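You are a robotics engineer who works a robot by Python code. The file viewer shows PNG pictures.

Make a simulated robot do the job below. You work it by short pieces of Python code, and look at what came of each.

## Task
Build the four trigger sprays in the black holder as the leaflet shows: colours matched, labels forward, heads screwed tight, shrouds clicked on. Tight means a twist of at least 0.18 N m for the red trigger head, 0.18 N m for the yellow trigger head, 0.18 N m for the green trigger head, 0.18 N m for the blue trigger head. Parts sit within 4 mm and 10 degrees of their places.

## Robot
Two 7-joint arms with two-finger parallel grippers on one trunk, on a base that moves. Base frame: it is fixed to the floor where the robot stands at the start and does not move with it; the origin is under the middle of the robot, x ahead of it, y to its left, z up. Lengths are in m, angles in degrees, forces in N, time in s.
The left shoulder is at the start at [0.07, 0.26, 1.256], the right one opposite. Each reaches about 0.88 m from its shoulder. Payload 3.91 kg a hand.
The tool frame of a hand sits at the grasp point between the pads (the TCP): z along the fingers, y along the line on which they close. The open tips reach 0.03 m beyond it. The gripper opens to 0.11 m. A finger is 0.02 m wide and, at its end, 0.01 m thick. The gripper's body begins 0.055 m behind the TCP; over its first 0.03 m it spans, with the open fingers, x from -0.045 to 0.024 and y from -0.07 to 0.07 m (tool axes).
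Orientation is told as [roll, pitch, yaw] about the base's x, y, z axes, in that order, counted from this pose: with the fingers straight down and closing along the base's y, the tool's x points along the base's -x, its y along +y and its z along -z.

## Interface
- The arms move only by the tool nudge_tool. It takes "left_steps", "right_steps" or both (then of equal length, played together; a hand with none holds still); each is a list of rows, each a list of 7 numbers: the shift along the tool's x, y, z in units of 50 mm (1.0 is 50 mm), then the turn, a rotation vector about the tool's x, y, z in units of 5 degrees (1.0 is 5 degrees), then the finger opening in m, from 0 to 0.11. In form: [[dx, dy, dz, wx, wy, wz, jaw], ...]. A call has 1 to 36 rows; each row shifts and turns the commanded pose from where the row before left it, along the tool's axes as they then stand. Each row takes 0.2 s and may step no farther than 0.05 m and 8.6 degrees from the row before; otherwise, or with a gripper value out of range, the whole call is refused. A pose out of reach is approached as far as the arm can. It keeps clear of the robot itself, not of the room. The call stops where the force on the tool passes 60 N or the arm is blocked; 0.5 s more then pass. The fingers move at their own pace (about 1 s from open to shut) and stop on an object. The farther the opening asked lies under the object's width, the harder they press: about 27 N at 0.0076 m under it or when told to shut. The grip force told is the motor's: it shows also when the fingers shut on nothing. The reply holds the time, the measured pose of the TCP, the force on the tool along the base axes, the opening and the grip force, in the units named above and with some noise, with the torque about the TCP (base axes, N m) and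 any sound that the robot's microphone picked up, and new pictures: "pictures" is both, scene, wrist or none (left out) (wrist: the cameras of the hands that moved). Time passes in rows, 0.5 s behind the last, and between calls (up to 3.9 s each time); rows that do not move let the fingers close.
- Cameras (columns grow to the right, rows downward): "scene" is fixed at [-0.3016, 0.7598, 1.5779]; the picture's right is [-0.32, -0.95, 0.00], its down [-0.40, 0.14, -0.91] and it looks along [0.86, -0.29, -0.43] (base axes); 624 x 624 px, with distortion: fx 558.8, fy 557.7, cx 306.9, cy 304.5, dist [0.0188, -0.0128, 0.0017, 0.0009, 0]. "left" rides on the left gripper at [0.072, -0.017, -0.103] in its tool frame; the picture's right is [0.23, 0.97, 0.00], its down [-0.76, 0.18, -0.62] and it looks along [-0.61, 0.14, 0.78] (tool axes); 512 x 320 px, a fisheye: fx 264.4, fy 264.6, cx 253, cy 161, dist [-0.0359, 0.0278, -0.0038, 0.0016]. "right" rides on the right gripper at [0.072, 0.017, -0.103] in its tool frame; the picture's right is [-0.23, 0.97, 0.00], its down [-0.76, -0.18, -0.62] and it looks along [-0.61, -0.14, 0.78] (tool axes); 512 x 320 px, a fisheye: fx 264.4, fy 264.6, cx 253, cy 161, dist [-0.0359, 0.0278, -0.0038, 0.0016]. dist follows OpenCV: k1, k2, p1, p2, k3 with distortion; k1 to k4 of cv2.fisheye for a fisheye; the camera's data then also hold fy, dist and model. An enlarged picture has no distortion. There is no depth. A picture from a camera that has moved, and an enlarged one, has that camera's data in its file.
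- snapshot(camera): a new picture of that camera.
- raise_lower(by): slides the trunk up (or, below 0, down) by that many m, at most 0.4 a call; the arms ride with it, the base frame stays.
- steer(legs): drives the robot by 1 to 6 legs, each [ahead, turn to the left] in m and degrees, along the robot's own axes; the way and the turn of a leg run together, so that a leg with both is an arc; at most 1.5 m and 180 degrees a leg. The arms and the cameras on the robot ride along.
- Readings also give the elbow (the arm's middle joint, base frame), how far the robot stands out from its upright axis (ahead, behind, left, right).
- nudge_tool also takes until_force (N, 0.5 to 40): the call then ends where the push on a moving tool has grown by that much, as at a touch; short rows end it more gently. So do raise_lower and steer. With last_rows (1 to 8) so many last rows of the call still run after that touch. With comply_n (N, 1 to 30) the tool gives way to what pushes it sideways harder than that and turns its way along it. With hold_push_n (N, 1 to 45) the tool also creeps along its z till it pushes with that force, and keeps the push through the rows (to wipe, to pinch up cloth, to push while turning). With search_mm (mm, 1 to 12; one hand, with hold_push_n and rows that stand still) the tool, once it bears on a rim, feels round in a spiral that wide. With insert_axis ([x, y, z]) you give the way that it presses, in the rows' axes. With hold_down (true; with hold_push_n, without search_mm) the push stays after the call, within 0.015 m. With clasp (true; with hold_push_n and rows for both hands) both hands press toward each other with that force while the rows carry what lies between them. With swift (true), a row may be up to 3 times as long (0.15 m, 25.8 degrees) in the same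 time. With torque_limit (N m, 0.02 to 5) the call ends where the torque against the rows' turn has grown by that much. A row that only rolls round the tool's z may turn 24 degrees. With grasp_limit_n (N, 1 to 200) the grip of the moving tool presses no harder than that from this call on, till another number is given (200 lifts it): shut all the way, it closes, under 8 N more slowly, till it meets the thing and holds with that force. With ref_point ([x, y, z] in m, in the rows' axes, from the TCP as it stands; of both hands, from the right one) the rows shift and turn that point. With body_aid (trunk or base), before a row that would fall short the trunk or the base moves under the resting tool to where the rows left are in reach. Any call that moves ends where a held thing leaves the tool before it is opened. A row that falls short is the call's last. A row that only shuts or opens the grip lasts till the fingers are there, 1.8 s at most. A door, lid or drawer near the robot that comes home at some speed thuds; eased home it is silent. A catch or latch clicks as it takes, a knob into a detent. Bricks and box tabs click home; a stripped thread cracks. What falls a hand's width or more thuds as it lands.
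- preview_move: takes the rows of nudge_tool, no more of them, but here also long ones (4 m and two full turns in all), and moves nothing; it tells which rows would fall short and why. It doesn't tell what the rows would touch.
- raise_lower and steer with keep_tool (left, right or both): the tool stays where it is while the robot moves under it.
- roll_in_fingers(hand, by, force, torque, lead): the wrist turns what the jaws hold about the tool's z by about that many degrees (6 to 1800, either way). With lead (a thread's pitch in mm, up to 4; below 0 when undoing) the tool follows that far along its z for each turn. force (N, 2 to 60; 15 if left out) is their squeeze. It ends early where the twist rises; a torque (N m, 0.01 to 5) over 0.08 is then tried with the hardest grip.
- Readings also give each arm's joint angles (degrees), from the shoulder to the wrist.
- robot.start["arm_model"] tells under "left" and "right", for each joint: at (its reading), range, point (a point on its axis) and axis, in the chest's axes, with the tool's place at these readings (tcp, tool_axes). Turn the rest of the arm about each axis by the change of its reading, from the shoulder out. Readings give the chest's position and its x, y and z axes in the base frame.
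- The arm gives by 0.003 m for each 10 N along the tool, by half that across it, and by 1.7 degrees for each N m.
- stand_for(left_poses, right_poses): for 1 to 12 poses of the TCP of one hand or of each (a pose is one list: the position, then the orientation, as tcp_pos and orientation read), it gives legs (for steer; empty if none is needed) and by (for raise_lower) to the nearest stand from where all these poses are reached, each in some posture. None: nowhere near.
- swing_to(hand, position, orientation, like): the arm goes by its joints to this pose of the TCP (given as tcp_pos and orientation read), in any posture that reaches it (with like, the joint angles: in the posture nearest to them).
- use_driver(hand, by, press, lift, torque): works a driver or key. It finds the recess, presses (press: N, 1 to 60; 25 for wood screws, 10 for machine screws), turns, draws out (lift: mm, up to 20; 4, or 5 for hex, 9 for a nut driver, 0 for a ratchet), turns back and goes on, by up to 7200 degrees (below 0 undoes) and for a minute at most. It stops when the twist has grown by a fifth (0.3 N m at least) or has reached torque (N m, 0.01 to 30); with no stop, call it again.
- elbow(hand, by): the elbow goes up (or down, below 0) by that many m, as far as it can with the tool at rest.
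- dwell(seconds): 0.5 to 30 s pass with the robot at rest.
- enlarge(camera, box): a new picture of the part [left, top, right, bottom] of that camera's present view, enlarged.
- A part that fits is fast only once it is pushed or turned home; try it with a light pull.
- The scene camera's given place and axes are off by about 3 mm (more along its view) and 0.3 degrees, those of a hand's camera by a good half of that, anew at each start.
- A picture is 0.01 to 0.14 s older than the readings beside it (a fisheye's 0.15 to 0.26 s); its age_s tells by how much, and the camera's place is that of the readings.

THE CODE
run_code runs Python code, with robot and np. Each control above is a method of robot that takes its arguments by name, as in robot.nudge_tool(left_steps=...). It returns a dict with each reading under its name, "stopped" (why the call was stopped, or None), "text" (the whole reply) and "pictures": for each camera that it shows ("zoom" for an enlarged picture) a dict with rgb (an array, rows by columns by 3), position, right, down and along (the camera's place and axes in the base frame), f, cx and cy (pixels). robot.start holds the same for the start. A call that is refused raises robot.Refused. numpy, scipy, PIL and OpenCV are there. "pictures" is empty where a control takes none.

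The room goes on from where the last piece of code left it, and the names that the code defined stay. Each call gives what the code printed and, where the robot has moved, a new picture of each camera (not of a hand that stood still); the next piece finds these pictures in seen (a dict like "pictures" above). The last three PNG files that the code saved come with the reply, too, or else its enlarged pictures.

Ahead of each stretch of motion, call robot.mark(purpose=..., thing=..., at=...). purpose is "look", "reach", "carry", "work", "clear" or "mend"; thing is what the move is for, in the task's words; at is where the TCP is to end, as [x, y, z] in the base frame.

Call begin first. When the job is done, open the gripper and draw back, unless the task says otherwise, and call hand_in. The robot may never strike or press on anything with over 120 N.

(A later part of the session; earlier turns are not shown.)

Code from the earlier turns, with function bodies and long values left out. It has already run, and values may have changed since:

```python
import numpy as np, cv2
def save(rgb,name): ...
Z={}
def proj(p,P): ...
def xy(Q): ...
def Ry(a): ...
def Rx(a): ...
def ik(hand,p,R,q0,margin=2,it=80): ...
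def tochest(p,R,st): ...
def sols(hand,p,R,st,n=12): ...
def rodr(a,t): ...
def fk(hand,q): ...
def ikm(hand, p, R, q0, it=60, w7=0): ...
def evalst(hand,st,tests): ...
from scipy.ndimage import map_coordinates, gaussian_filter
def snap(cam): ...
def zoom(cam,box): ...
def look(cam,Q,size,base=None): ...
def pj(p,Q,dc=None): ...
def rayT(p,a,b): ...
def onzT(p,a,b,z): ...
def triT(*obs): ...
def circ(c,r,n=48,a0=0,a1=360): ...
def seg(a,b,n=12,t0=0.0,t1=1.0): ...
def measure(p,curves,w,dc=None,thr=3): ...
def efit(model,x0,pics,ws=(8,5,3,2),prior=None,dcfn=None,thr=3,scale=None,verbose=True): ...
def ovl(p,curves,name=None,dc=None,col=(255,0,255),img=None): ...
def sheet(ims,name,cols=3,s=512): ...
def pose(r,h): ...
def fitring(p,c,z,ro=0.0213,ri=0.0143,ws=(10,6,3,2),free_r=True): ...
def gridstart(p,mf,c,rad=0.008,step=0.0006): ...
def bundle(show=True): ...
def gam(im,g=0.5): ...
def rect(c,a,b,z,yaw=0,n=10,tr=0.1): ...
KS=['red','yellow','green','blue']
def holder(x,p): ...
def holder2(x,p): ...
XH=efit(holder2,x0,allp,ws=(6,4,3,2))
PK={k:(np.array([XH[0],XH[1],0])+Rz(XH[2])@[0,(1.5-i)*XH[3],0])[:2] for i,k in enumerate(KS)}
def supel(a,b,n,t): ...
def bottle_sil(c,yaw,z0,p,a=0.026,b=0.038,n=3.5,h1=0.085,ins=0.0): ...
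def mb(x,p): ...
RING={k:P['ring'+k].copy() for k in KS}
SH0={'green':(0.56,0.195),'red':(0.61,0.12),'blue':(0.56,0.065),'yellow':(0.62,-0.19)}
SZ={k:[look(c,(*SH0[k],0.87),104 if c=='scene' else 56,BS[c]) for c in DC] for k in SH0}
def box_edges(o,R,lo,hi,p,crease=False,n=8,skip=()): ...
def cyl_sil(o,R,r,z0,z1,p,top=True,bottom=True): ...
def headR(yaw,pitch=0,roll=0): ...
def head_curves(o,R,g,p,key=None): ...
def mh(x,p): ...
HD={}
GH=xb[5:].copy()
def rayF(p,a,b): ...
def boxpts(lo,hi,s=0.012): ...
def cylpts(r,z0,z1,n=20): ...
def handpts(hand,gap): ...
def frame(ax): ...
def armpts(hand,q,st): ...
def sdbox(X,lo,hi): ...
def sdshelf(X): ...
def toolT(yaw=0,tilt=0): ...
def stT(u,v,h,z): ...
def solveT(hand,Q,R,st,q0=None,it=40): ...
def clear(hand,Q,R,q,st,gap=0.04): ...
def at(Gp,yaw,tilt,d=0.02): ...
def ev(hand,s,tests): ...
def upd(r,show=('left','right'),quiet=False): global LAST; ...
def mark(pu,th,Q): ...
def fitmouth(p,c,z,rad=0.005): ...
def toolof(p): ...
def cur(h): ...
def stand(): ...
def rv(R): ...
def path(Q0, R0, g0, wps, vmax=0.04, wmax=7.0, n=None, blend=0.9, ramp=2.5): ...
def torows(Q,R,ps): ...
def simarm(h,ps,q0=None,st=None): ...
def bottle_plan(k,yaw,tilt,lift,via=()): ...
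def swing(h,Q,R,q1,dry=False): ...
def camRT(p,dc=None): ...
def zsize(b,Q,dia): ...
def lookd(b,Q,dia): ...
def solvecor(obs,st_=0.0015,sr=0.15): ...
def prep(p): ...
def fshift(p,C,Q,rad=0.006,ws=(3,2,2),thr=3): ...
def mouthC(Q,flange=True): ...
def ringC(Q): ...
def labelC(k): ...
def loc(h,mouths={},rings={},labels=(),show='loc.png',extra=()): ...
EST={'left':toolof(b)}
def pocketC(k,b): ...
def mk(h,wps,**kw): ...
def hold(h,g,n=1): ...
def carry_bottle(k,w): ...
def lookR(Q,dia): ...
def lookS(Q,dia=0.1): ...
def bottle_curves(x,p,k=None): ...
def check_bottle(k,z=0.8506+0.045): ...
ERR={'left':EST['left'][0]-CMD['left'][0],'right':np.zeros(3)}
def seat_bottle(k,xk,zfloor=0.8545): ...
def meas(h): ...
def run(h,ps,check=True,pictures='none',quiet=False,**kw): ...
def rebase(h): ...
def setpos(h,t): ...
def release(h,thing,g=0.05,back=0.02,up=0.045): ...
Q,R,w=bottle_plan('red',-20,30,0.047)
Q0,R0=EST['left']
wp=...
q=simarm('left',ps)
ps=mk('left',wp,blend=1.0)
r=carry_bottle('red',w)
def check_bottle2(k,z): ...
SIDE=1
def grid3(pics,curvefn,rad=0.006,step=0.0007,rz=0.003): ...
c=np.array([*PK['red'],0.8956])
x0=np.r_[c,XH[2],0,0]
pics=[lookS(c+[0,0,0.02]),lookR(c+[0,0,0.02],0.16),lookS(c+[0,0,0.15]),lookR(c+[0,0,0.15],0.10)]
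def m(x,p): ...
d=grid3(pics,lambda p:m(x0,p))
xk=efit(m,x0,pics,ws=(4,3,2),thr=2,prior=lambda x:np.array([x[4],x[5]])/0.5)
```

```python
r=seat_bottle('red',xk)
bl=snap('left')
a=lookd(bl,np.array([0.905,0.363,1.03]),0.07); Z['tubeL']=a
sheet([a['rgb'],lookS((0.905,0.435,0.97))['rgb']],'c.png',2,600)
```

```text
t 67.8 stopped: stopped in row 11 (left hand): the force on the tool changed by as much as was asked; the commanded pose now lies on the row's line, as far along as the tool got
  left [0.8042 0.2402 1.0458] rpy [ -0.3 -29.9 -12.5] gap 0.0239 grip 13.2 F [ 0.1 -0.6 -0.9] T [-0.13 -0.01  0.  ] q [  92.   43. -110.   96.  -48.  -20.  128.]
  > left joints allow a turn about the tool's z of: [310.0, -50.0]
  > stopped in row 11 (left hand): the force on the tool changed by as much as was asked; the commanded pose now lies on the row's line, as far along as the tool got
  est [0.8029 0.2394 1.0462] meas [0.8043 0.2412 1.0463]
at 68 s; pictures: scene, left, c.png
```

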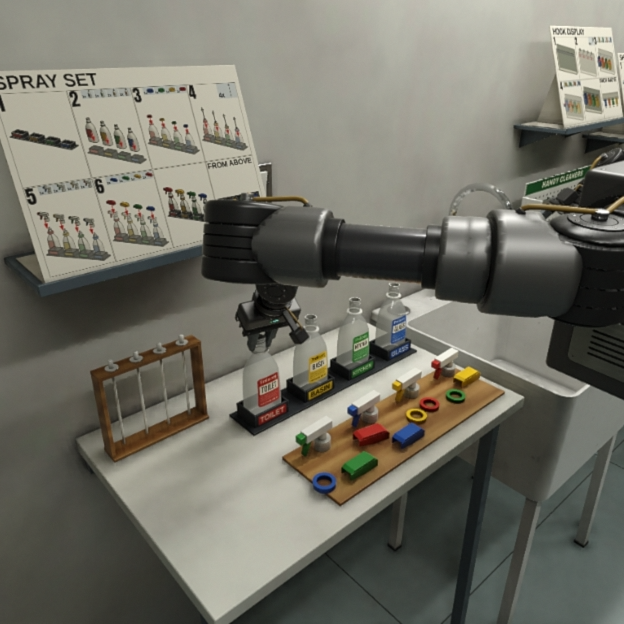

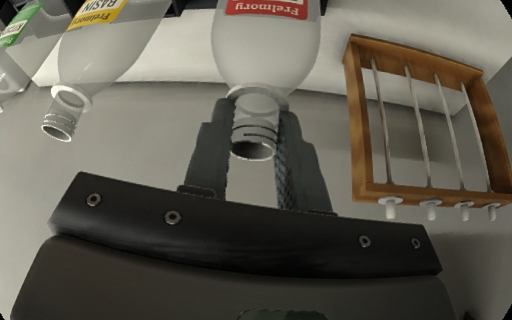

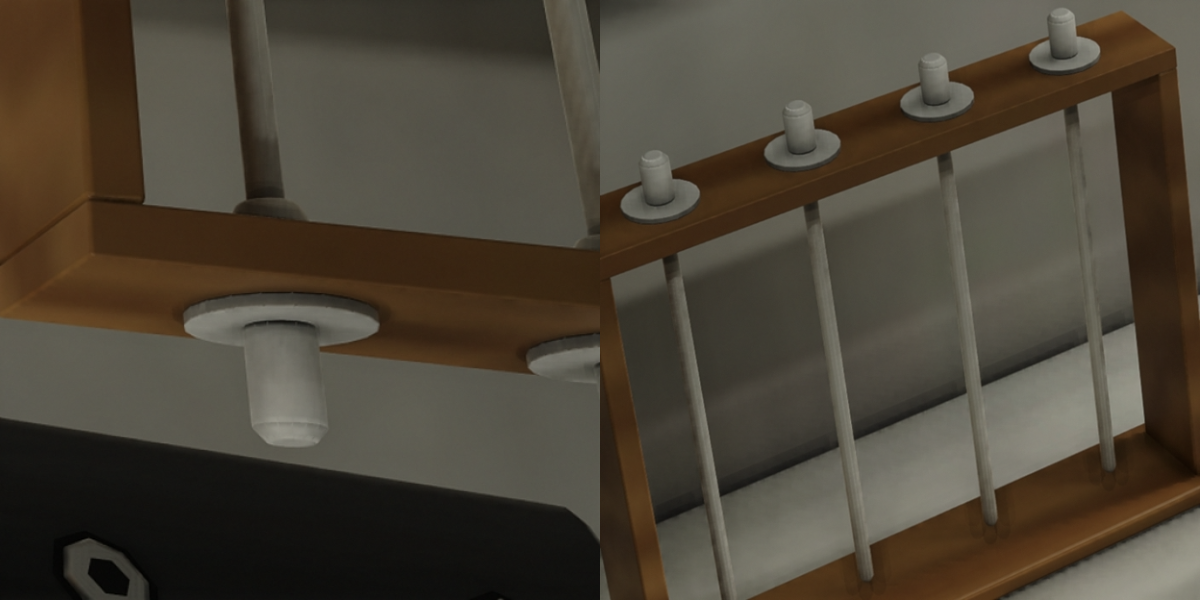

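```python
a,b_,c_=SZ['red']; s=624/512
print('front near',triT((a,212*s,288*s),(b_,392,194),(c_,347,170)))
print('front far',triT((a,187*s,257*s),(b_,389,293),(c_,344,248)))
print('rear far',triT((a,289*s,219*s),(b_,205,281),(c_,188,306)))
print('rear near',triT((a,315*s,245*s),(b_,205,184),(c_,185,239)))
print('wall bottom front near',triT((a,198*s,333*s),(b_,427,179),(c_,362,152)))
print('wall bottom rear near',triT((a,347*s,288*s),(b_,171,155),(c_,115,246)))
print('roof front near',triT((a,203*s,305*s),(b_,423,193)))
save(np.hstack([cv2.resize(gam(p['rgb'],0.7),(768,768)) for p in SZ['red'][:2]]),'s.png')
```

```text
front near (array([0.595 , 0.16  , 0.8799]), [1.1, 1.4, 0.7])
front far (array([0.6177, 0.1534, 0.8802]), [1.3, 0.4, 1.1])
rear far (array([0.6057, 0.1055, 0.8811]), [0.4, 0.9, 0.7])
rear near (array([0.5841, 0.1115, 0.8814]), [1.9, 1.7, 1.3])
wall bottom front near (array([0.5955, 0.1694, 0.8659]), [2.4, 1.6, 3.4])
wall bottom rear near (array([0.5796, 0.0985, 0.8577]), [1.0, 1.2, 1.1])
roof front near (array([0.5949, 0.1673, 0.8763]), [0.7, 0.7])
at 68 s; pictures: s.png
```

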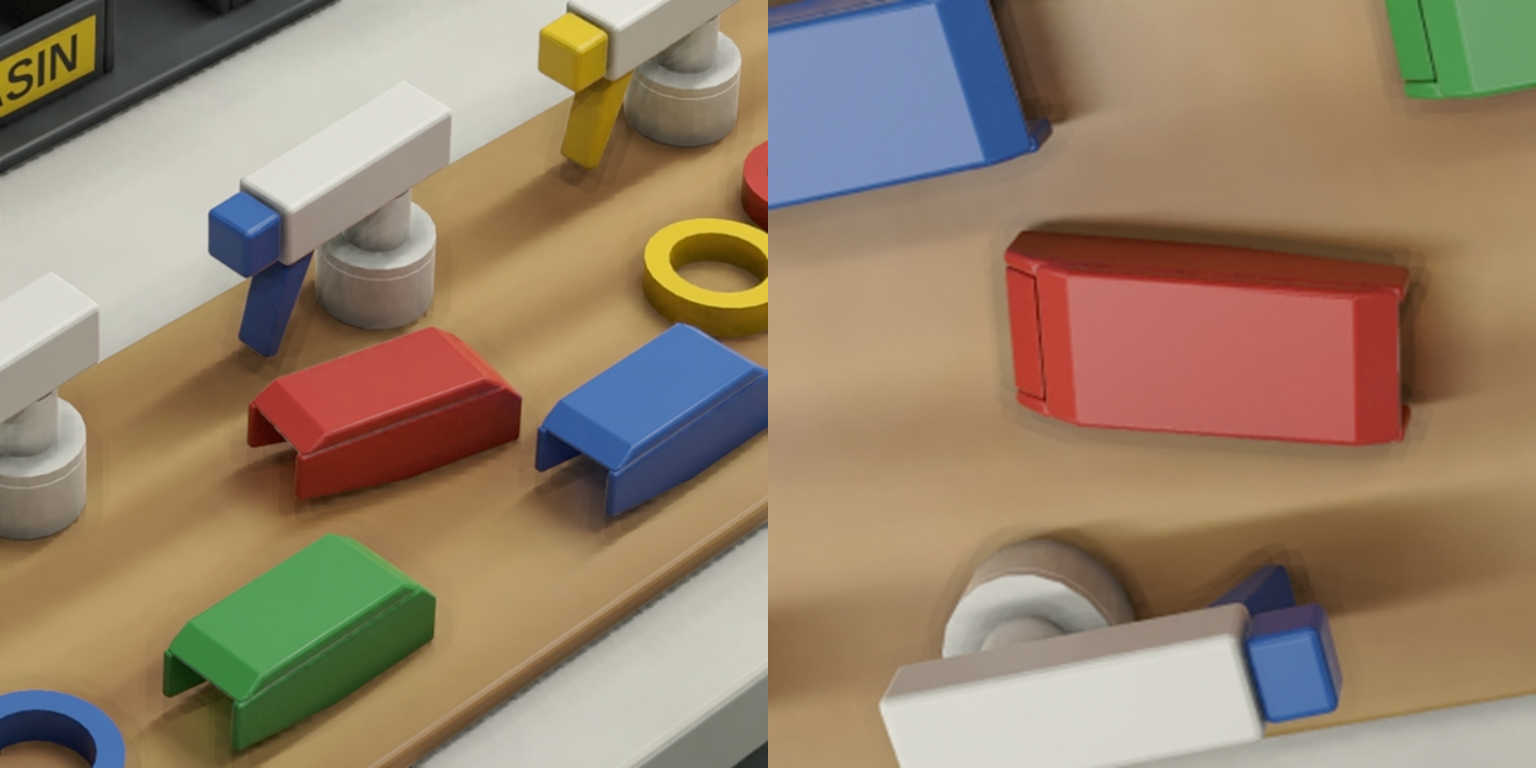

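```python
def shroud_curves(o,R,g,p):
    L,w,xf,zf,xr,zb,wb,zr=g; cam=R.T@(camRT(p)[0]-o); s=np.sign(cam[1]) if '_s' not in p else p['_s']; p['_s']=s
    C=[seg([L,-w,0],[L,w,0],8,.15,.85),seg([-L,-w,0],[-L,w,0],8,.15,.85),seg([-L,-s*w,0],[L,-s*w,0],20,.05,.95),seg([-L,s*w,0],[L,s*w,0],20,.05,.95),
       seg([xf,-w,zf],[xf,w,zf],8,.15,.85),seg([-xr,s*wb,zb],[0.0,s*wb,zb],14,.1,.9),seg([-xr,s*wb,zb],[-xr,s*wb,zr],6,.15,.85)]
    return [c@R.T+o for c in C]
GS=np.array([0.025,0.0118,0.033,-0.0055,0.0385,-0.0235,0.013,-0.010])
ms=lambda x,p:shroud_curves(x[:3],headR(x[3],x[4]),x[5:],p)
x=efit(ms,np.r_[0.6006,0.1326,0.8806,-14,0,GS],SZ['red'],ws=(6,4,3,2),thr=2,prior=lambda x:np.array([(x[12]+0.01)*1e4])); print(x); GS=x[5:].copy()
SH={'red':x[:5].copy()}
for k in ['green','blue','yellow']:
    best=None
    for yw in np.arange(-20,21,4.):
        y0=np.array([*SH0[k],x[2],yw,x[4]]); 
        for p in SZ[k]: p.pop('_s',None)
        g=np.arange(-0.02,0.0201,0.0012); D=np.array([[i,j,0] for i in g for j in g]); S=np.zeros(len(D))
        for p in SZ[k]:
            prep(p); X=np.vstack(ms(np.r_[y0,GS],p)); U=pj(p,(X[None]+D[:,None]).reshape(-1,3)); S+=map_coordinates(p['_m'],[U[:,1],U[:,0]],order=1).reshape(len(D),-1).sum(1)
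        if best is None or S.max()>best[0]: best=(S.max(),y0+np.r_[D[S.argmax()],0,0])
    SH[k]=efit(lambda y,p:ms(np.r_[y,GS],p),best[1],SZ[k],ws=(6,4,3,2),thr=2); print(k,SH[k])
sheet([ovl(p,ms(np.r_[SH[k],GS],p)) for i in range(3) for k in KS for p in [SZ[k][i]]],'s.png',4,420)
```

```text
n [90, 91, 91] rms 0.53
[  0.6002   0.1323   0.8809 -13.2506   0.1639   0.025    0.0128   0.0326  -0.005    0.0376  -0.0249   0.0131  -0.01  ]
n [91, 91, 53] rms 0.54
green [ 0.5536  0.2125  0.8808 -0.1258  0.2881]
n [90, 91, 90] rms 0.65
blue [0.5503 0.0778 0.8811 0.999  0.1139]
n [86, 69, 91] rms 0.64
yellow [ 0.6005 -0.1929  0.8807  0.5891  0.2287]
at 68 s; pictures: s.png
```

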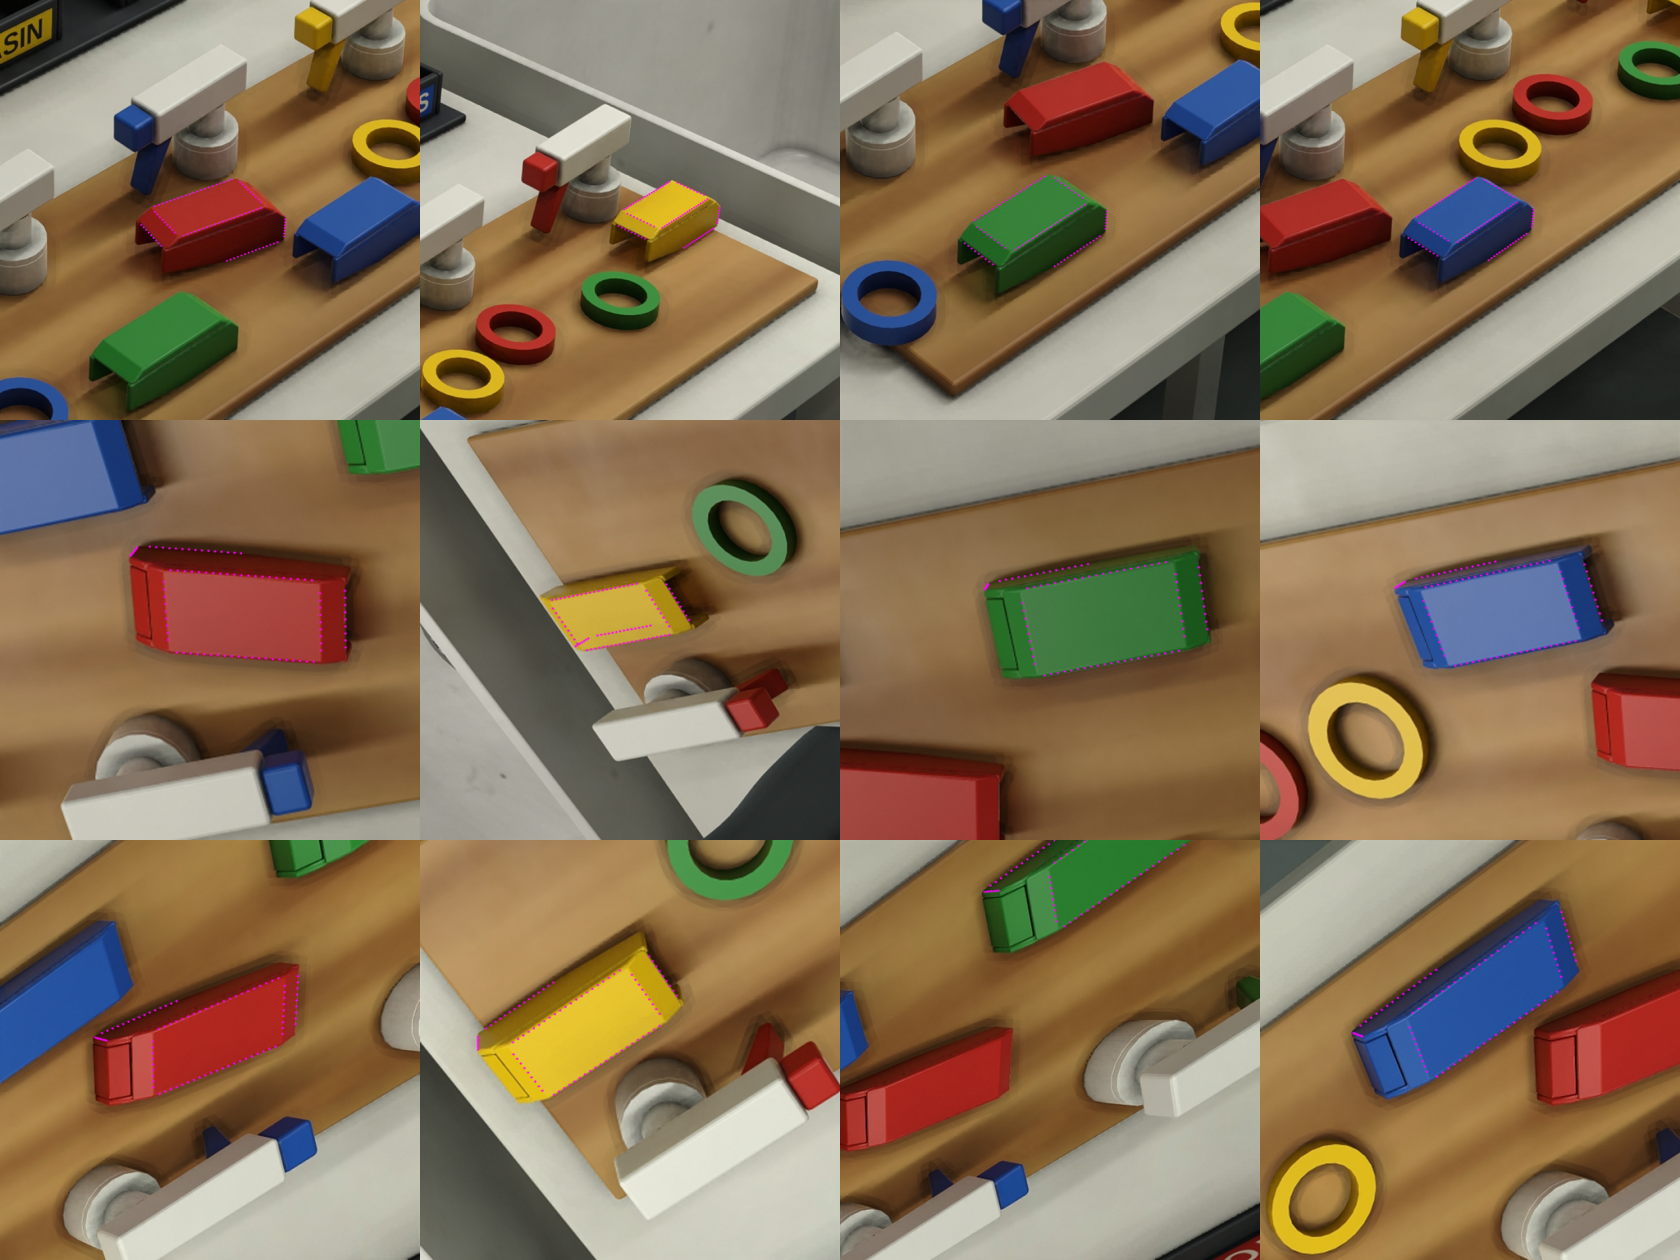

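```python
ZB=0.856
ON={'ring':set(KS),'head':set(KS),'shroud':set(KS)}; DONE={'ring':set(),'tube':set(),'head':set(),'shroud':set()}
def sdcyl(X,c,r,z0,z1):
    d=np.c_[np.hypot(X[:,0]-c[0],X[:,1]-c[1])-r,np.maximum(z0-X[:,2],X[:,2]-z1)]; return np.linalg.norm(np.maximum(d,0),axis=1)+np.minimum(d.max(1),0)
def sdthings(X,skip=()):
    out={}
    for k in ON['ring']: out['ring '+k]=sdcyl(X,RING[k],0.021,ZB,0.866)
    for k in ON['head']:
        Y=(X-HD[k][:3])@headR(HD[k][3],HD[k][4]); out['head '+k]=np.minimum.reduce([sdbox(Y,[-.02,-.0095,.04],[.06,.0095,.059]),sdcyl(Y,(0,0),.016,0,.022),sdbox(Y,[-.009,-.009,0],[.052,.009,.04])])
    for k in ON['shroud']:
        Y=(X-SH[k][:3])@headR(SH[k][3]); out['shroud '+k]=sdbox(Y,[-.038,-.0133,-.025],[.034,.0133,0])
    for k in KS:
        c=PK[k]; d=np.minimum.reduce([sdbox(X,[c[0]-.034,c[1]-.046,0.85],[c[0]+.034,c[1]+.046,0.884]),sdbox(X,[c[0]-.027,c[1]-.039,0.85],[c[0]+.027,c[1]+.039,0.975]),sdcyl(X,c,.027,0.97,0.998),sdcyl(X,c,.018,0.97,1.013),sdcyl(X,c,.013,1.0,1.041)])
        if k in DONE['tube']: d=np.minimum(d,sdcyl(X,c,.005,1.0,1.06))
        if k in DONE['head']: d=np.minimum(d,sdbox(X,[c[0]-.016,c[1]-.022,1.02],[c[0]+.016,c[1]+.06,1.09]))
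        out['bottle '+k]=d
    out['rack']=sdbox(X,[0.888,0.33,0.85],[0.922,0.54,1.034])
    out['board']=np.minimum(sdbox(X,[0.515,-0.226,0.8],[0.68,0.296,ZB]),sdbox(X,[0.48,-0.25,0.8],[1.0,0.57,0.85]))
    return {k:v.min() for k,v in out.items() if k not in skip}
def near(h,ps,skip=(),extra=None,n=3):
    best={}
    for Q,R,g in ps:
        F,Hn=handpts(h,g); X=np.vstack([F,Hn]+([extra] if extra is not None else []))@R.T+Q
        for k,v in sdthings(X,skip).items(): best[k]=min(best.get(k,1),v)
    return [(k,round(float(v)*1000,1)) for k,v in sorted(best.items(),key=lambda a:a[1])[:n]]
def ring_grasp(c,yaw,tilt):
    R=toolT(yaw,tilt); ex=0.004*min(1,tilt/15); E=np.array([c[0],c[1],ZB+0.001+(0.01-ex)*np.sin(np.radians(tilt))])
    return E-R@[ex,0,0.03],R
for k,opts in dict(blue=[(-50,26),(-40,26)],green=[(-60,14),(-75,14)],yellow=[(-90,0),(-75,0),(-60,0)],red=[(-80,24),(-50,24),(-30,24)]).items():
    for yaw,tilt in opts:
        Q,R=ring_grasp(RING[k],yaw,tilt); q,e,m=solveT('left',Q,R,stand())
        print(k,yaw,tilt,q.round(),round(m),near('left',[(Q,R,0.056),(Q+[0,0,0.02],R,0.056)],skip=['ring '+k,'board']+(['ring yellow','ring green'] if k=='red' else [])))
NECK={}
for k in ['green','blue','yellow']:
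    c=np.array([*PK[k],1.041]); pp=[lookS(c),lookR(c,0.09)]
    ob=[(p,*pj(p,fshift(p,mouthC(c),c,0.004)[0])[0]) for p in pp]; NECK[k],e=triT(*ob); print(k,NECK[k],e)
```

```text
blue -50 26 [  55.   68. -101.  115.  -26.  -21.   69.] 29 [('shroud green', 4.2), ('head green', 38.6), ('shroud red', 94.8)]
blue -40 26 [  54.   68. -100.  117.  -24.  -28.   78.] 27 [('shroud green', 1.1), ('head green', 44.6), ('shroud red', 89.1)]
green -60 14 [  72.   -3. -110.   89.  -58.  -26.  120.] 20 [('ring red', 22.8), ('head yellow', 26.5), ('head red', 30.8)]
green -75 14 [  72.   -1. -109.   88.  -56.  -21.  102.] 22 [('head yellow', 19.8), ('head red', 22.3), ('ring red', 32.1)]
yellow -90 0 [  79.    5. -119.   95.  -61.  -13.   92.] 23 [('head yellow', 6.4), ('shroud blue', 23.7), ('ring red', 27.7)]
yellow -75 0 [  79.    5. -119.   95.  -61.  -13.  107.] 23 [('head yellow', 5.3), ('ring red', 29.0), ('head blue', 30.1)]
yellow -60 0 [  79.    5. -119.   95.  -61.  -13.  122.] 23 [('head yellow', 13.8), ('ring red', 21.2), ('head blue', 24.9)]
red -80 24 [  68.   18. -105.   99.  -45.  -23.   82.] 39 [('head yellow', -2.0), ('head blue', 49.7), ('shroud blue', 55.5)]
red -50 24 [  66.   14. -106.  103.  -50.  -41.  117.] 34 [('head yellow', 7.3), ('head blue', 38.8), ('shroud blue', 58.9)]
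red -30 24 [  70.    7. -111.  103.  -58.  -47.  150.] 26 [('head yellow', 14.5), ('shroud blue', 51.0), ('head blue', 55.9)]
green [ 0.8146 -0.0333  1.0409] [0.1, 0.1]
blue [ 0.8147 -0.169   1.041 ] [0.2, 0.2]
yellow [0.8142 0.1023 1.0409] [0.1, 0.1]
at 68 s; pictures: 258_zoom.png, 259_zoom.png, 260_zoom.png
```

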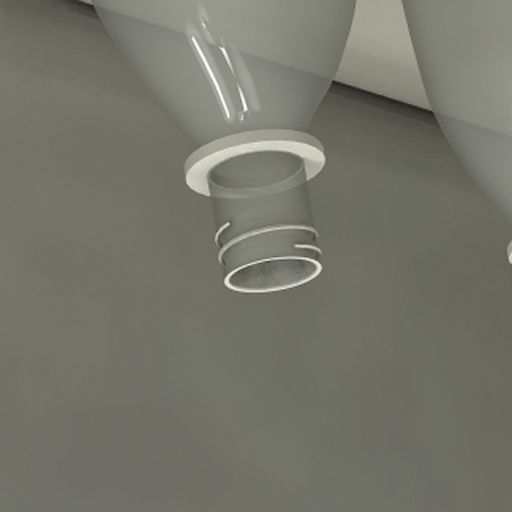

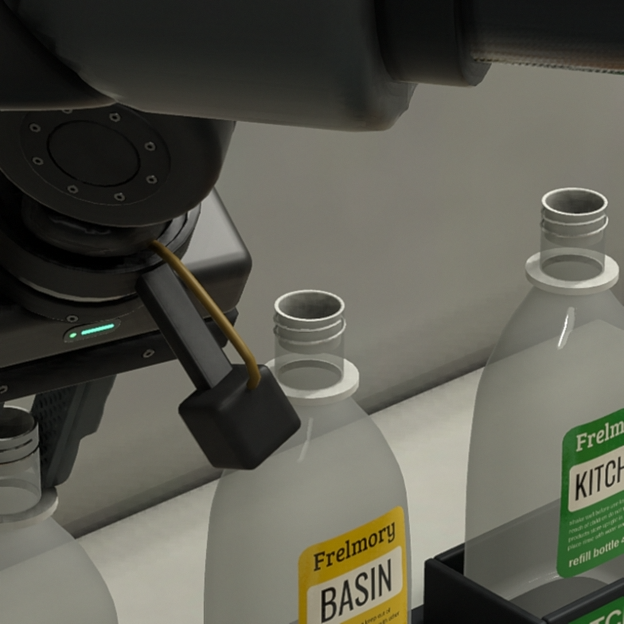

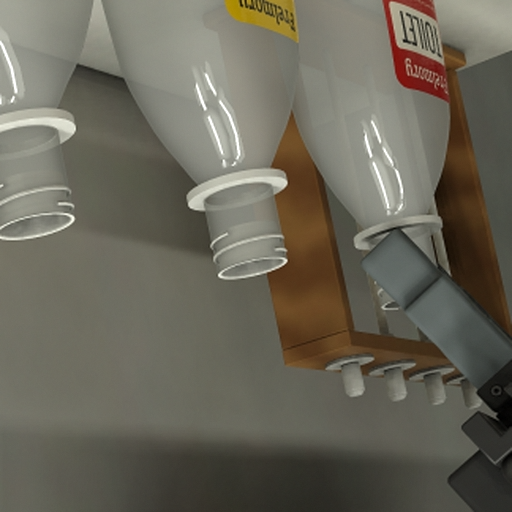

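```python
def loc2(h,items,show='loc.png',rad=0.005,b=None):
    # items: list of (curves, diameter); joint edge fit of the camera's pose against fixed things
    b=b or snap(h); pics=[]
    for C,dia in items:
        p=lookd(b,np.vstack(C).mean(0),dia); p['C']=C; pics.append(p)
    d=grid3(pics,lambda p:p['C'],rad,0.0005,0.004)
    def m(x,p): p['cor']=np.r_[x[:3],np.radians(x[3:])]; return p['C']
    x=efit(m,np.r_[-d,0,0,0],pics,ws=(6,4,3,2),thr=2,prior=lambda x:np.r_[x[:3]/0.002,x[3:]/0.1])
    b['cor']=np.r_[x[:3],np.radians(x[3:])]; print('  cor',(x[:3]*1000).round(1),x[3:].round(2))
    if show: sheet([ovl(p,m(x,p)) for p in pics],show,len(pics),400)
    return b
def shC(k,b): p=dict(b); return (shroud_curves(SH[k][:3],headR(SH[k][3],SH[k][4]),GS,p),0.11)
def hdC(k,b): return (head_curves(HD[k][:3],headR(HD[k][3],HD[k][4]),GH,b),0.12)
def visible(b,Q):
    a=proj(b,xy(Q))[0]; return 15<a[0]<497 and 12<a[1]<175
GR={'blue':(-72,26,-50),'green':(-60,14,-45),'yellow':(-60,0,-45),'red':(-35,24,-10)}
def reach_ring(k,w0,via=()):
    Q,R=ring_grasp(RING[k],*GR[k][:2]); Qp=Q+[0,0,0.018]-R[:,2]*0.012
    mark('reach',k+' collar',Q)
    ps=mk('left',[w0,*via,(Qp+[0,0,0.06],R,0.058),(Qp,R,0.058,0.8)],blend=1.2); simarm('left',ps); nn=near('left',ps[3:]); print(nn); assert nn[0][1]>4
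    run('left',ps); return Q,R
w0=release('left','red bottle',back=0.035,up=0.005,g=0.058)
Q,R=reach_ring('blue',w0,[((0.70,0.26,1.07),toolT(-30,28),0.058)])
b=snap('left'); b=loc2('left',[(ringC(RING['blue']),0.07),shC('green',b)],b=b)
setpos('left',toolof(b)[0])
print(near('left',[(Q,R,0.056)],skip=['ring blue']))
```

```text
sim left 14 rows; err 0.000 margin 24 hand-shelf 0.065 arm-shelf 0.065 q7 53..129 end q [  63.   70. -100.  113.  -37.   -7.   53.]
[('ring blue', 22.1), ('shroud green', 24.5), ('board', 29.8)]
t 71.8 stopped: None
  left [0.5661 0.2998 0.9174] rpy [  0.3 -26.2 -72.1] gap 0.0581 grip 0.1 F [ 0.2 -0.4 -0.8] T [0.   0.01 0.  ] q [  76.   68. -120.  113.  -29.   -6.   55.]
  > left joints allow a turn about the tool's z of: [230.0, -120.0]
n [98, 41] rms 0.56
  cor [-0.8  1.8 -3.4] [-0.03  0.03  0.08]
  err mm [ 1.   1.7 -2.3]
[('board', 1.0), ('shroud green', 15.0), ('head green', 32.6)]
at 72 s; pictures: scene, left, loc.png
```

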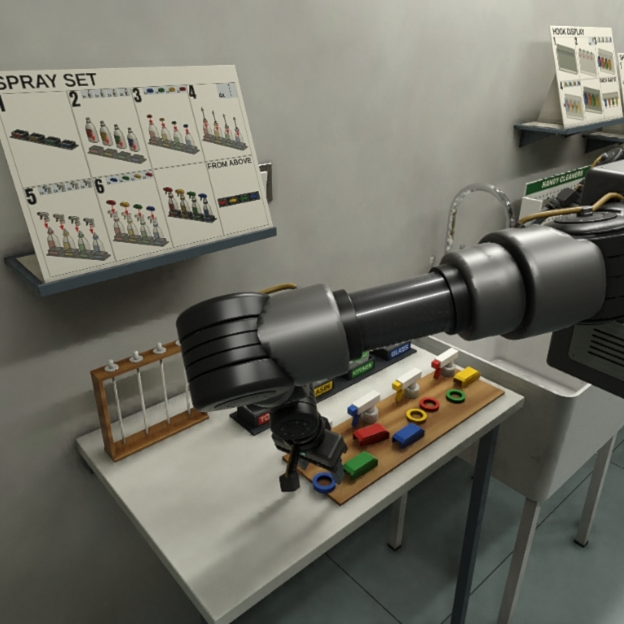

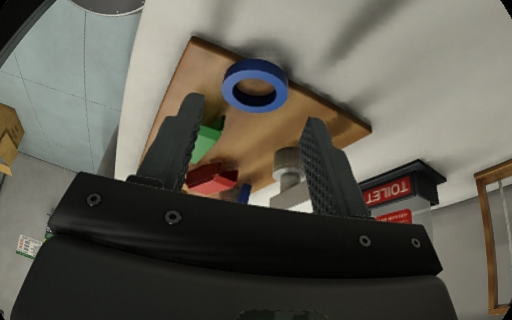

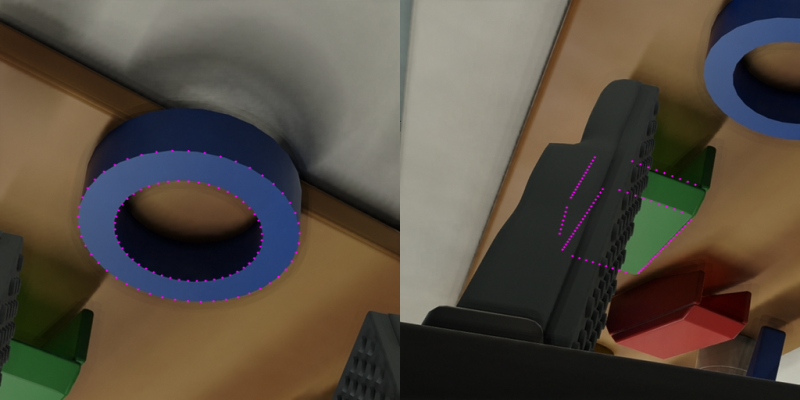

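```python
RINGPTS=cylpts(0.021,-0.010,0,16)
def ring_curves(o,R,p,h=0.010):
    cam=R.T@(camRT(p)[0]-o); az=np.degrees(np.arctan2(cam[1],cam[0]))
    return [c@R.T+o for c in [circ((0,0,0),0.021,60),circ((0,0,0),0.014,48),circ((0,0,-h),0.021,20,az-50,az+50)]]
def grip_ring(k):
    Q,R=ring_grasp(RING[k],*GR[k][:2])
    ps=mk('left',[(Q+[0,0,0.008],R,0.056,0.5),(Q,R,0.055,0.3)],ramp=1.5)
    r=run('left',ps+[(Q,R,0.0)],grasp_limit_n=12); assert 0.038<r['left_finger_gap']<0.044
    INH['p']=R.T@(RING[k]-Q); INH['R']=R.T; ON['ring'].discard(k)
    return inhand_ring()
def inhand_ring():
    b=snap('left'); t,R=toolof(b); o=t+R@INH['p']; Rr=R@INH['R']; p=lookd(b,o,0.06)
    def m(x,p):
        C=ring_curves(o+x[:3],Rx(x[3])@Ry(x[4])@Rr,p); return C
    d=grid3([p],lambda p:m(np.zeros(5),p),0.003,0.0004,0.002)
    x=efit(m,np.r_[d,0,0],[p],ws=(6,4,3,2),thr=2,prior=lambda x:np.r_[x[:3]/0.003,x[3:]/2])
    print('  in hand',(x[:3]*1000).round(1),x[3:].round(1)); ovl(p,m(x,p),'inh.png')
    INH['p']=R.T@(o+x[:3]-t); INH['R']=R.T@Rx(x[3])@Ry(x[4])@Rr
INH={}
def carry_ring(k,via):
    Q,R=EST['left']; R2=toolT(GR[k][2],GR[k][1]); Q2=NECK[k]+[0,0,0.010+0.006]-R2@INH['p']
    mark('carry',k+' collar',Q2-[0,0,0.034]); 
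    e=ERR['left'].copy(); rebase('left'); Q=EST['left'][0]
    ps=mk('left',[(Q+[0,0,0.065],R,0.0),*[(v,R2,0.0) for v in via],(Q2+[-0.012,0,0.022],R2,0.0),(Q2,R2,0.0,0.5)],blend=1.1); simarm('left',ps)
    nn=near('left',[(a,b_,0.042) for a,b_,_ in ps[3:]],extra=RINGPTS@INH['R'].T+INH['p']); print(nn); assert nn[0][1]>3
    return run('left',ps)
grip_ring('blue')
r=carry_ring('blue',[(0.72,-0.04,1.07)])
```

```text
t 74.6 stopped: None
  left [0.5646 0.2934 0.8925] rpy [  0.3 -26.1 -72.1] gap 0.0413 grip 10.4 F [-0.   0.4  0.6] T [0.   0.01 0.  ] q [  75.   65. -123.  110.  -24.   -7.   54.]
  > left joints allow a turn about the tool's z of: [230.0, -120.0]
n [131] rms 0.48
  in hand [-0.2 -0.1 -0.4] [0.  0.2]
  sim left 19 rows; err 0.000 margin 14 hand-shelf 0.132 arm-shelf 0.144 q7 54..123 end q [  93.   -9. -107.   55.  -52.    4.  111.]
[('bottle blue', 9.0), ('head green', 34.1), ('bottle green', 39.8)]
t 79.0 stopped: None
  left [ 0.81   -0.1608  1.0791] rpy [  0.  -26.3 -50.2] gap 0.0413 grip 10.9 F [-0.7 -0.4 -0.4] T [-0.03 -0.02 -0.03] q [  93.   -8. -108.   55.  -51.    4.  111.]
  > left joints allow a turn about the tool's z of: [310.0, -130.0]
at 79 s; pictures: scene, left, inh.png
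```

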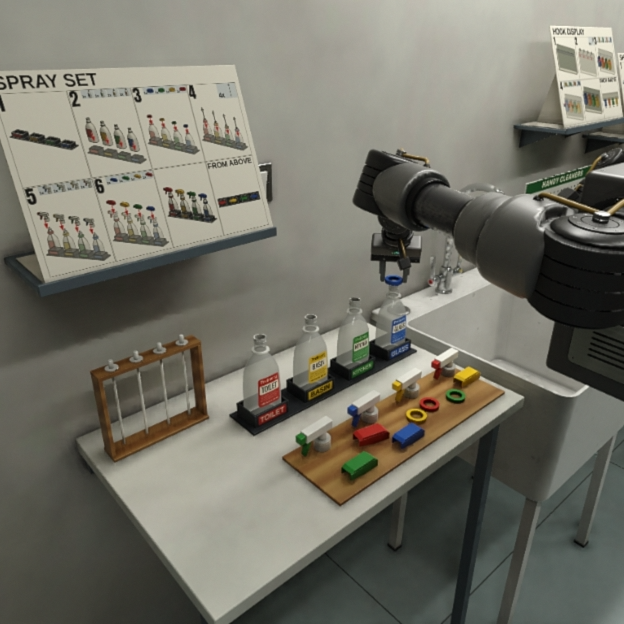

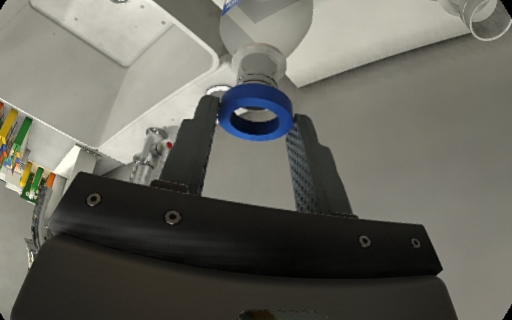

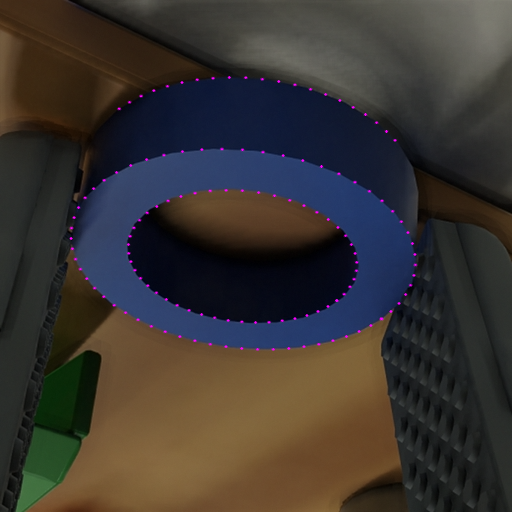

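```python
def neck_meas(k):
    c=np.array([*PK[k],1.041]); pp=[lookS(c),lookR(c,0.09)]
    d=grid3(pp,lambda p:mouthC(c),0.003,0.0004,0.001)
    x=efit(lambda x,p:mouthC(x),c+d,pp,ws=(3,2),thr=2); print(k,x); return x
NECK['red']=neck_meas('red')
def hover_ring(k):
    inhand_ring()
    Q,R=EST['left']; o=Q+R@INH['p']; Rr=R@INH['R']
    pp=[lookS(o-[0,0,0.015]),lookR(o-[0,0,0.015],0.09)]
    d=grid3(pp,lambda p:ring_curves(o,Rr,p),0.005,0.0005,0.004)
    x=efit(lambda x,p:ring_curves(x,Rr,p),o+d,pp,ws=(4,3,2),thr=2)
    bl=snap('left'); t,Rt=toolof(bl); ol=t+Rt@INH['p']; pl=lookd(bl,ol-[0,0,0.02],0.09)
    Cn=lambda c:[circ(c-np.array([0,0,0.0279]),0.018,40,*(azl+np.array([-110,110]))),circ(c-np.array([0,0,0.0309]),0.018,30,*(azl+np.array([-70,70])))]
    oc=camRT(bl)[0]; azl=np.degrees(np.arctan2(oc[1]-ol[1],oc[0]-ol[0]))
    n0=ol+NECK[k]-x; n1,Cl=fshift(pl,Cn(n0),n0,0.002,thr=2)
    print('  ring-neck mm',((x-NECK[k])*1000).round(1),'hand cam shift',((n1-n0)*1000).round(1),'ring normal',Rr[:,2].round(3))
    sheet([ovl(p,ring_curves(x,Rr,p)+mouthC(NECK[k])) for p in pp]+[ovl(pl,Cn(n0))],'c.png',3,500)
    setpos('left',x-R@INH['p']); return x
x=hover_ring('blue')
```

```text
n [139, 146] rms 0.55
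red [0.8142 0.2379 1.0405]
n [131] rms 0.53
  in hand [ 0.2 -0.2 -0.3] [-0.  0.]
n [131, 76] rms 0.4
  ring-neck mm [ 2.8 -0.  14.7] hand cam shift [0.2 0.1 0.1] ring normal [0.004 0.001 1.   ]
  err mm [ 2.6  0.2 -1.1]
at 79 s; pictures: inh.png, c.png
```

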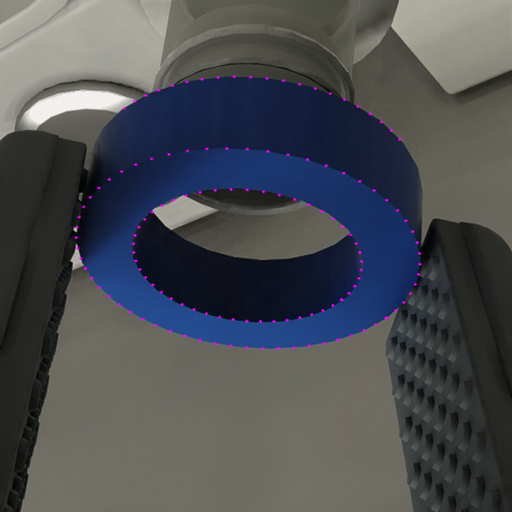

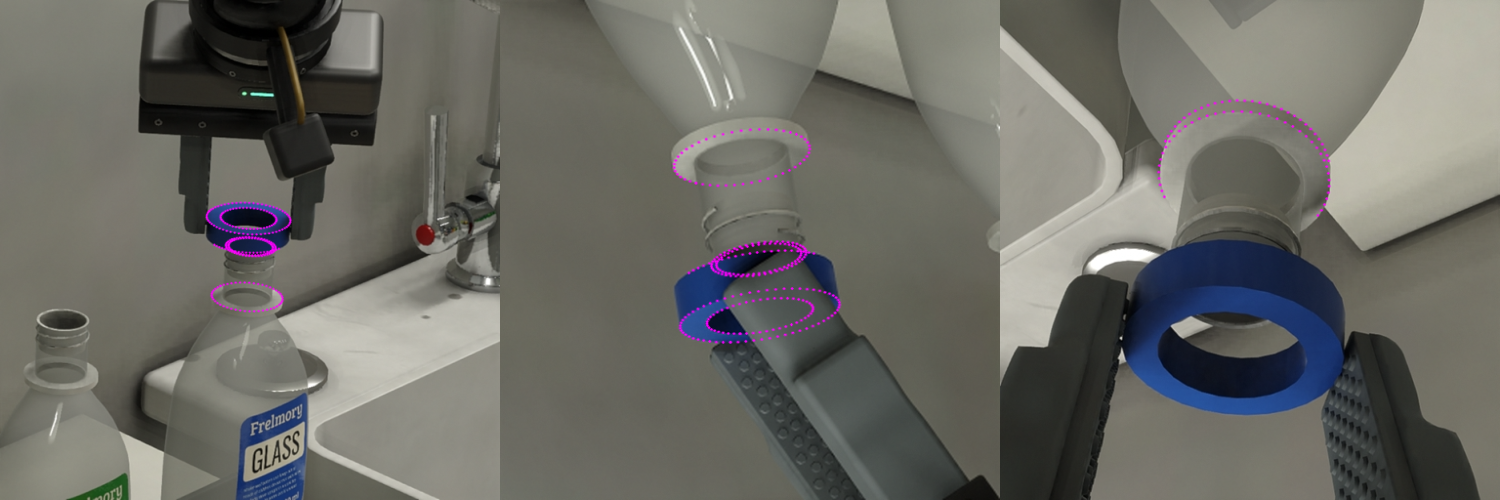

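```python
def seat_ring(k):
    Q,R=EST['left']; Q1=NECK[k]-R@INH['p']  # ring top at the mouth's height
    mark('carry',k+' collar',Q1+[0,0,-0.018])
    h0=Q[2]-Q1[2]
    ps=[(Q1+[0,0,h0-0.0005]+(Q-Q1)*[.3,.3,0],R,0.0),(Q1+[0,0,h0-0.002],R,0.0)]
    ps+=path(ps[-1][0],R,0.0,[(Q1+[0,0,-0.0205],R,0.0,0.12)],ramp=1.5)
    r=run('left',ps,until_force=3)
    print('  ring top z',(EST['left'][0]+R@INH['p'])[2].round(4)); return r
r=seat_ring('blue')
sheet([lookS(NECK['blue']-[0,0,0.015])['rgb'],lookR(NECK['blue']-[0,0,0.015],0.09)['rgb']],'c.png',2,500)
```

```text
t 81.8 stopped: stopped in row 11 (left hand): the force on the tool changed by as much as was asked; the commanded pose now lies on the row's line, as far along as the tool got
  left [ 0.8076 -0.1609  1.0459] rpy [  0.  -26.3 -50.2] gap 0.0413 grip 10.4 F [0.  0.1 0.9] T [ 0.02 -0.01 -0.01] q [  90.   -9. -109.   54.  -50.    3.  110.]
  > left joints allow a turn about the tool's z of: [310.0, -140.0]
  > stopped in row 11 (left hand): the force on the tool changed by as much as was asked; the commanded pose now lies on the row's line, as far along as the tool got
  est [ 0.8086 -0.1613  1.0457] meas [ 0.8103 -0.1609  1.0456]
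  ring top z 1.0225
at 82 s; pictures: scene, left, c.png
```

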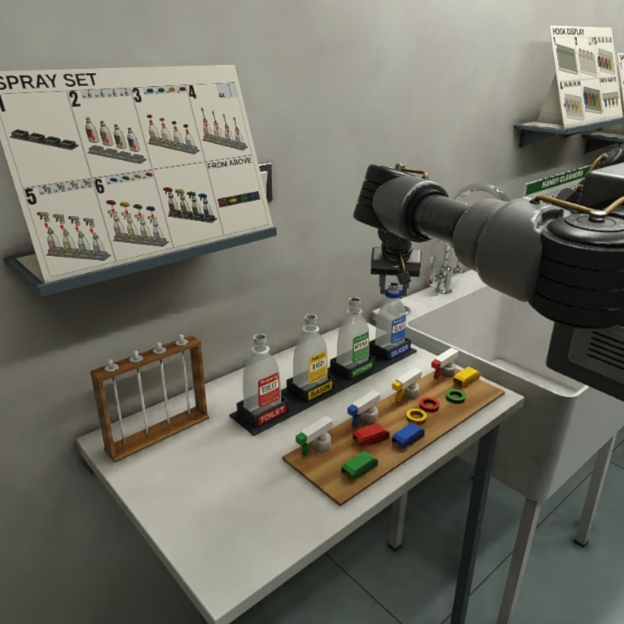

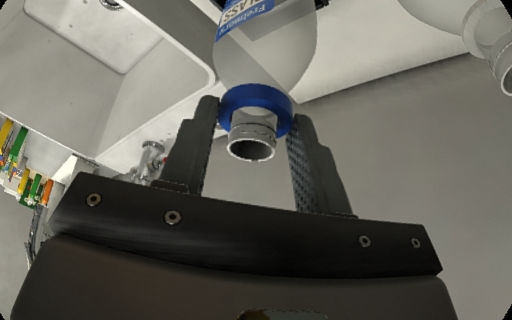

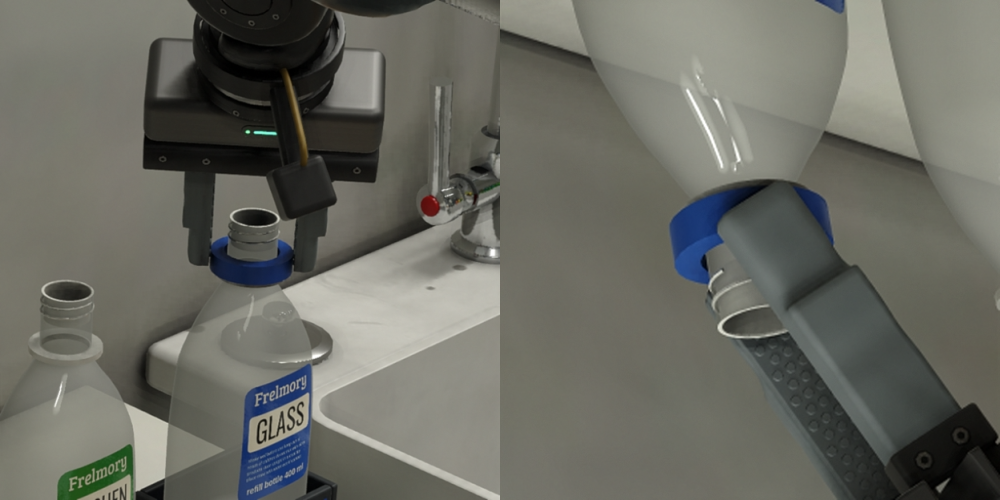

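```python
DONE['ring'].add('blue')
w0=release('left','blue collar',back=0.025,up=0.02,g=0.058)
Q,R=reach_ring('green',w0,[((0.70,-0.135,1.08),toolT(-55,22),0.058)])
def loc_ring(k):
    b=snap('left'); it=[(ringC(RING[k]),0.07)]
    b=loc2('left',it,b=b); setpos('left',toolof(b)[0])
    assert np.abs(ERR['left']).max()<0.005
loc_ring('green')
grip_ring('green')
r=carry_ring('green',[(0.70,-0.06,1.07)])
x=hover_ring('green')
```

```text
sim left 13 rows; err 0.000 margin 15 hand-shelf 0.136 arm-shelf 0.153 q7 109..135 end q [  78.   -3. -112.   95.  -58.  -23.  127.]
[('ring green', 22.7), ('head red', 30.4), ('ring red', 30.6)]
t 85.6 stopped: None
  left [ 0.5726 -0.111   0.9193] rpy [  0.  -13.9 -60.1] gap 0.0585 grip 0.0 F [-0.4 -0.8  0. ] T [-0.   -0.01  0.01] q [  79.   -3. -113.   95.  -57.  -22.  127.]
  > left joints allow a turn about the tool's z of: [320.0, -50.0]
n [98] rms 0.59
  cor [-0.2  0.  -4.3] [ 0.04  0.04 -0.  ]
  err mm [ 1.1  0.6 -1. ]
t 87.9 stopped: None
  left [ 0.5737 -0.1139  0.8901] rpy [  0.  -13.8 -60.1] gap 0.0394 grip 10.0 F [-0.5  0.5  0.4] T [-0.   -0.01  0.01] q [  76.   -4. -116.   90.  -54.  -22.  124.]
  > left joints allow a turn about the tool's z of: [310.0, -70.0]
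n [130] rms 0.59
  in hand [-0.9  0.8  1.6] [ 0.1 -0.1]
  sim left 13 rows; err 0.000 margin 20 hand-shelf 0.121 arm-shelf 0.132 q7 115..136 end q [  99.    1. -116.   63.  -57.   14.  115.]
[('bottle green', 9.0), ('head yellow', 35.9), ('head red', 42.6)]
t 90.9 stopped: None
  left [ 0.8133 -0.0301  1.0788] rpy [  0.3 -14.  -44.8] gap 0.0395 grip 9.8 F [-0.4  0.5 -0.4] T [0.   0.01 0.  ] q [  96.    2. -109.   62.  -63.    9.  111.]
  > left joints allow a turn about the tool's z of: [310.0, -80.0]
n [131] rms 0.67
  in hand [ 0.2 -0.1 -0.2] [-0.1 -0. ]
n [128, 78] rms 0.51
  ring-neck mm [ 2.4  1.1 15.8] hand cam shift [ 0.   0.4 -0.2] ring normal [-0.003 -0.     1.   ]
  err mm [2.2 1.1 0. ]
at 91 s; pictures: scene, left, loc.png, inh.png, c.png
```

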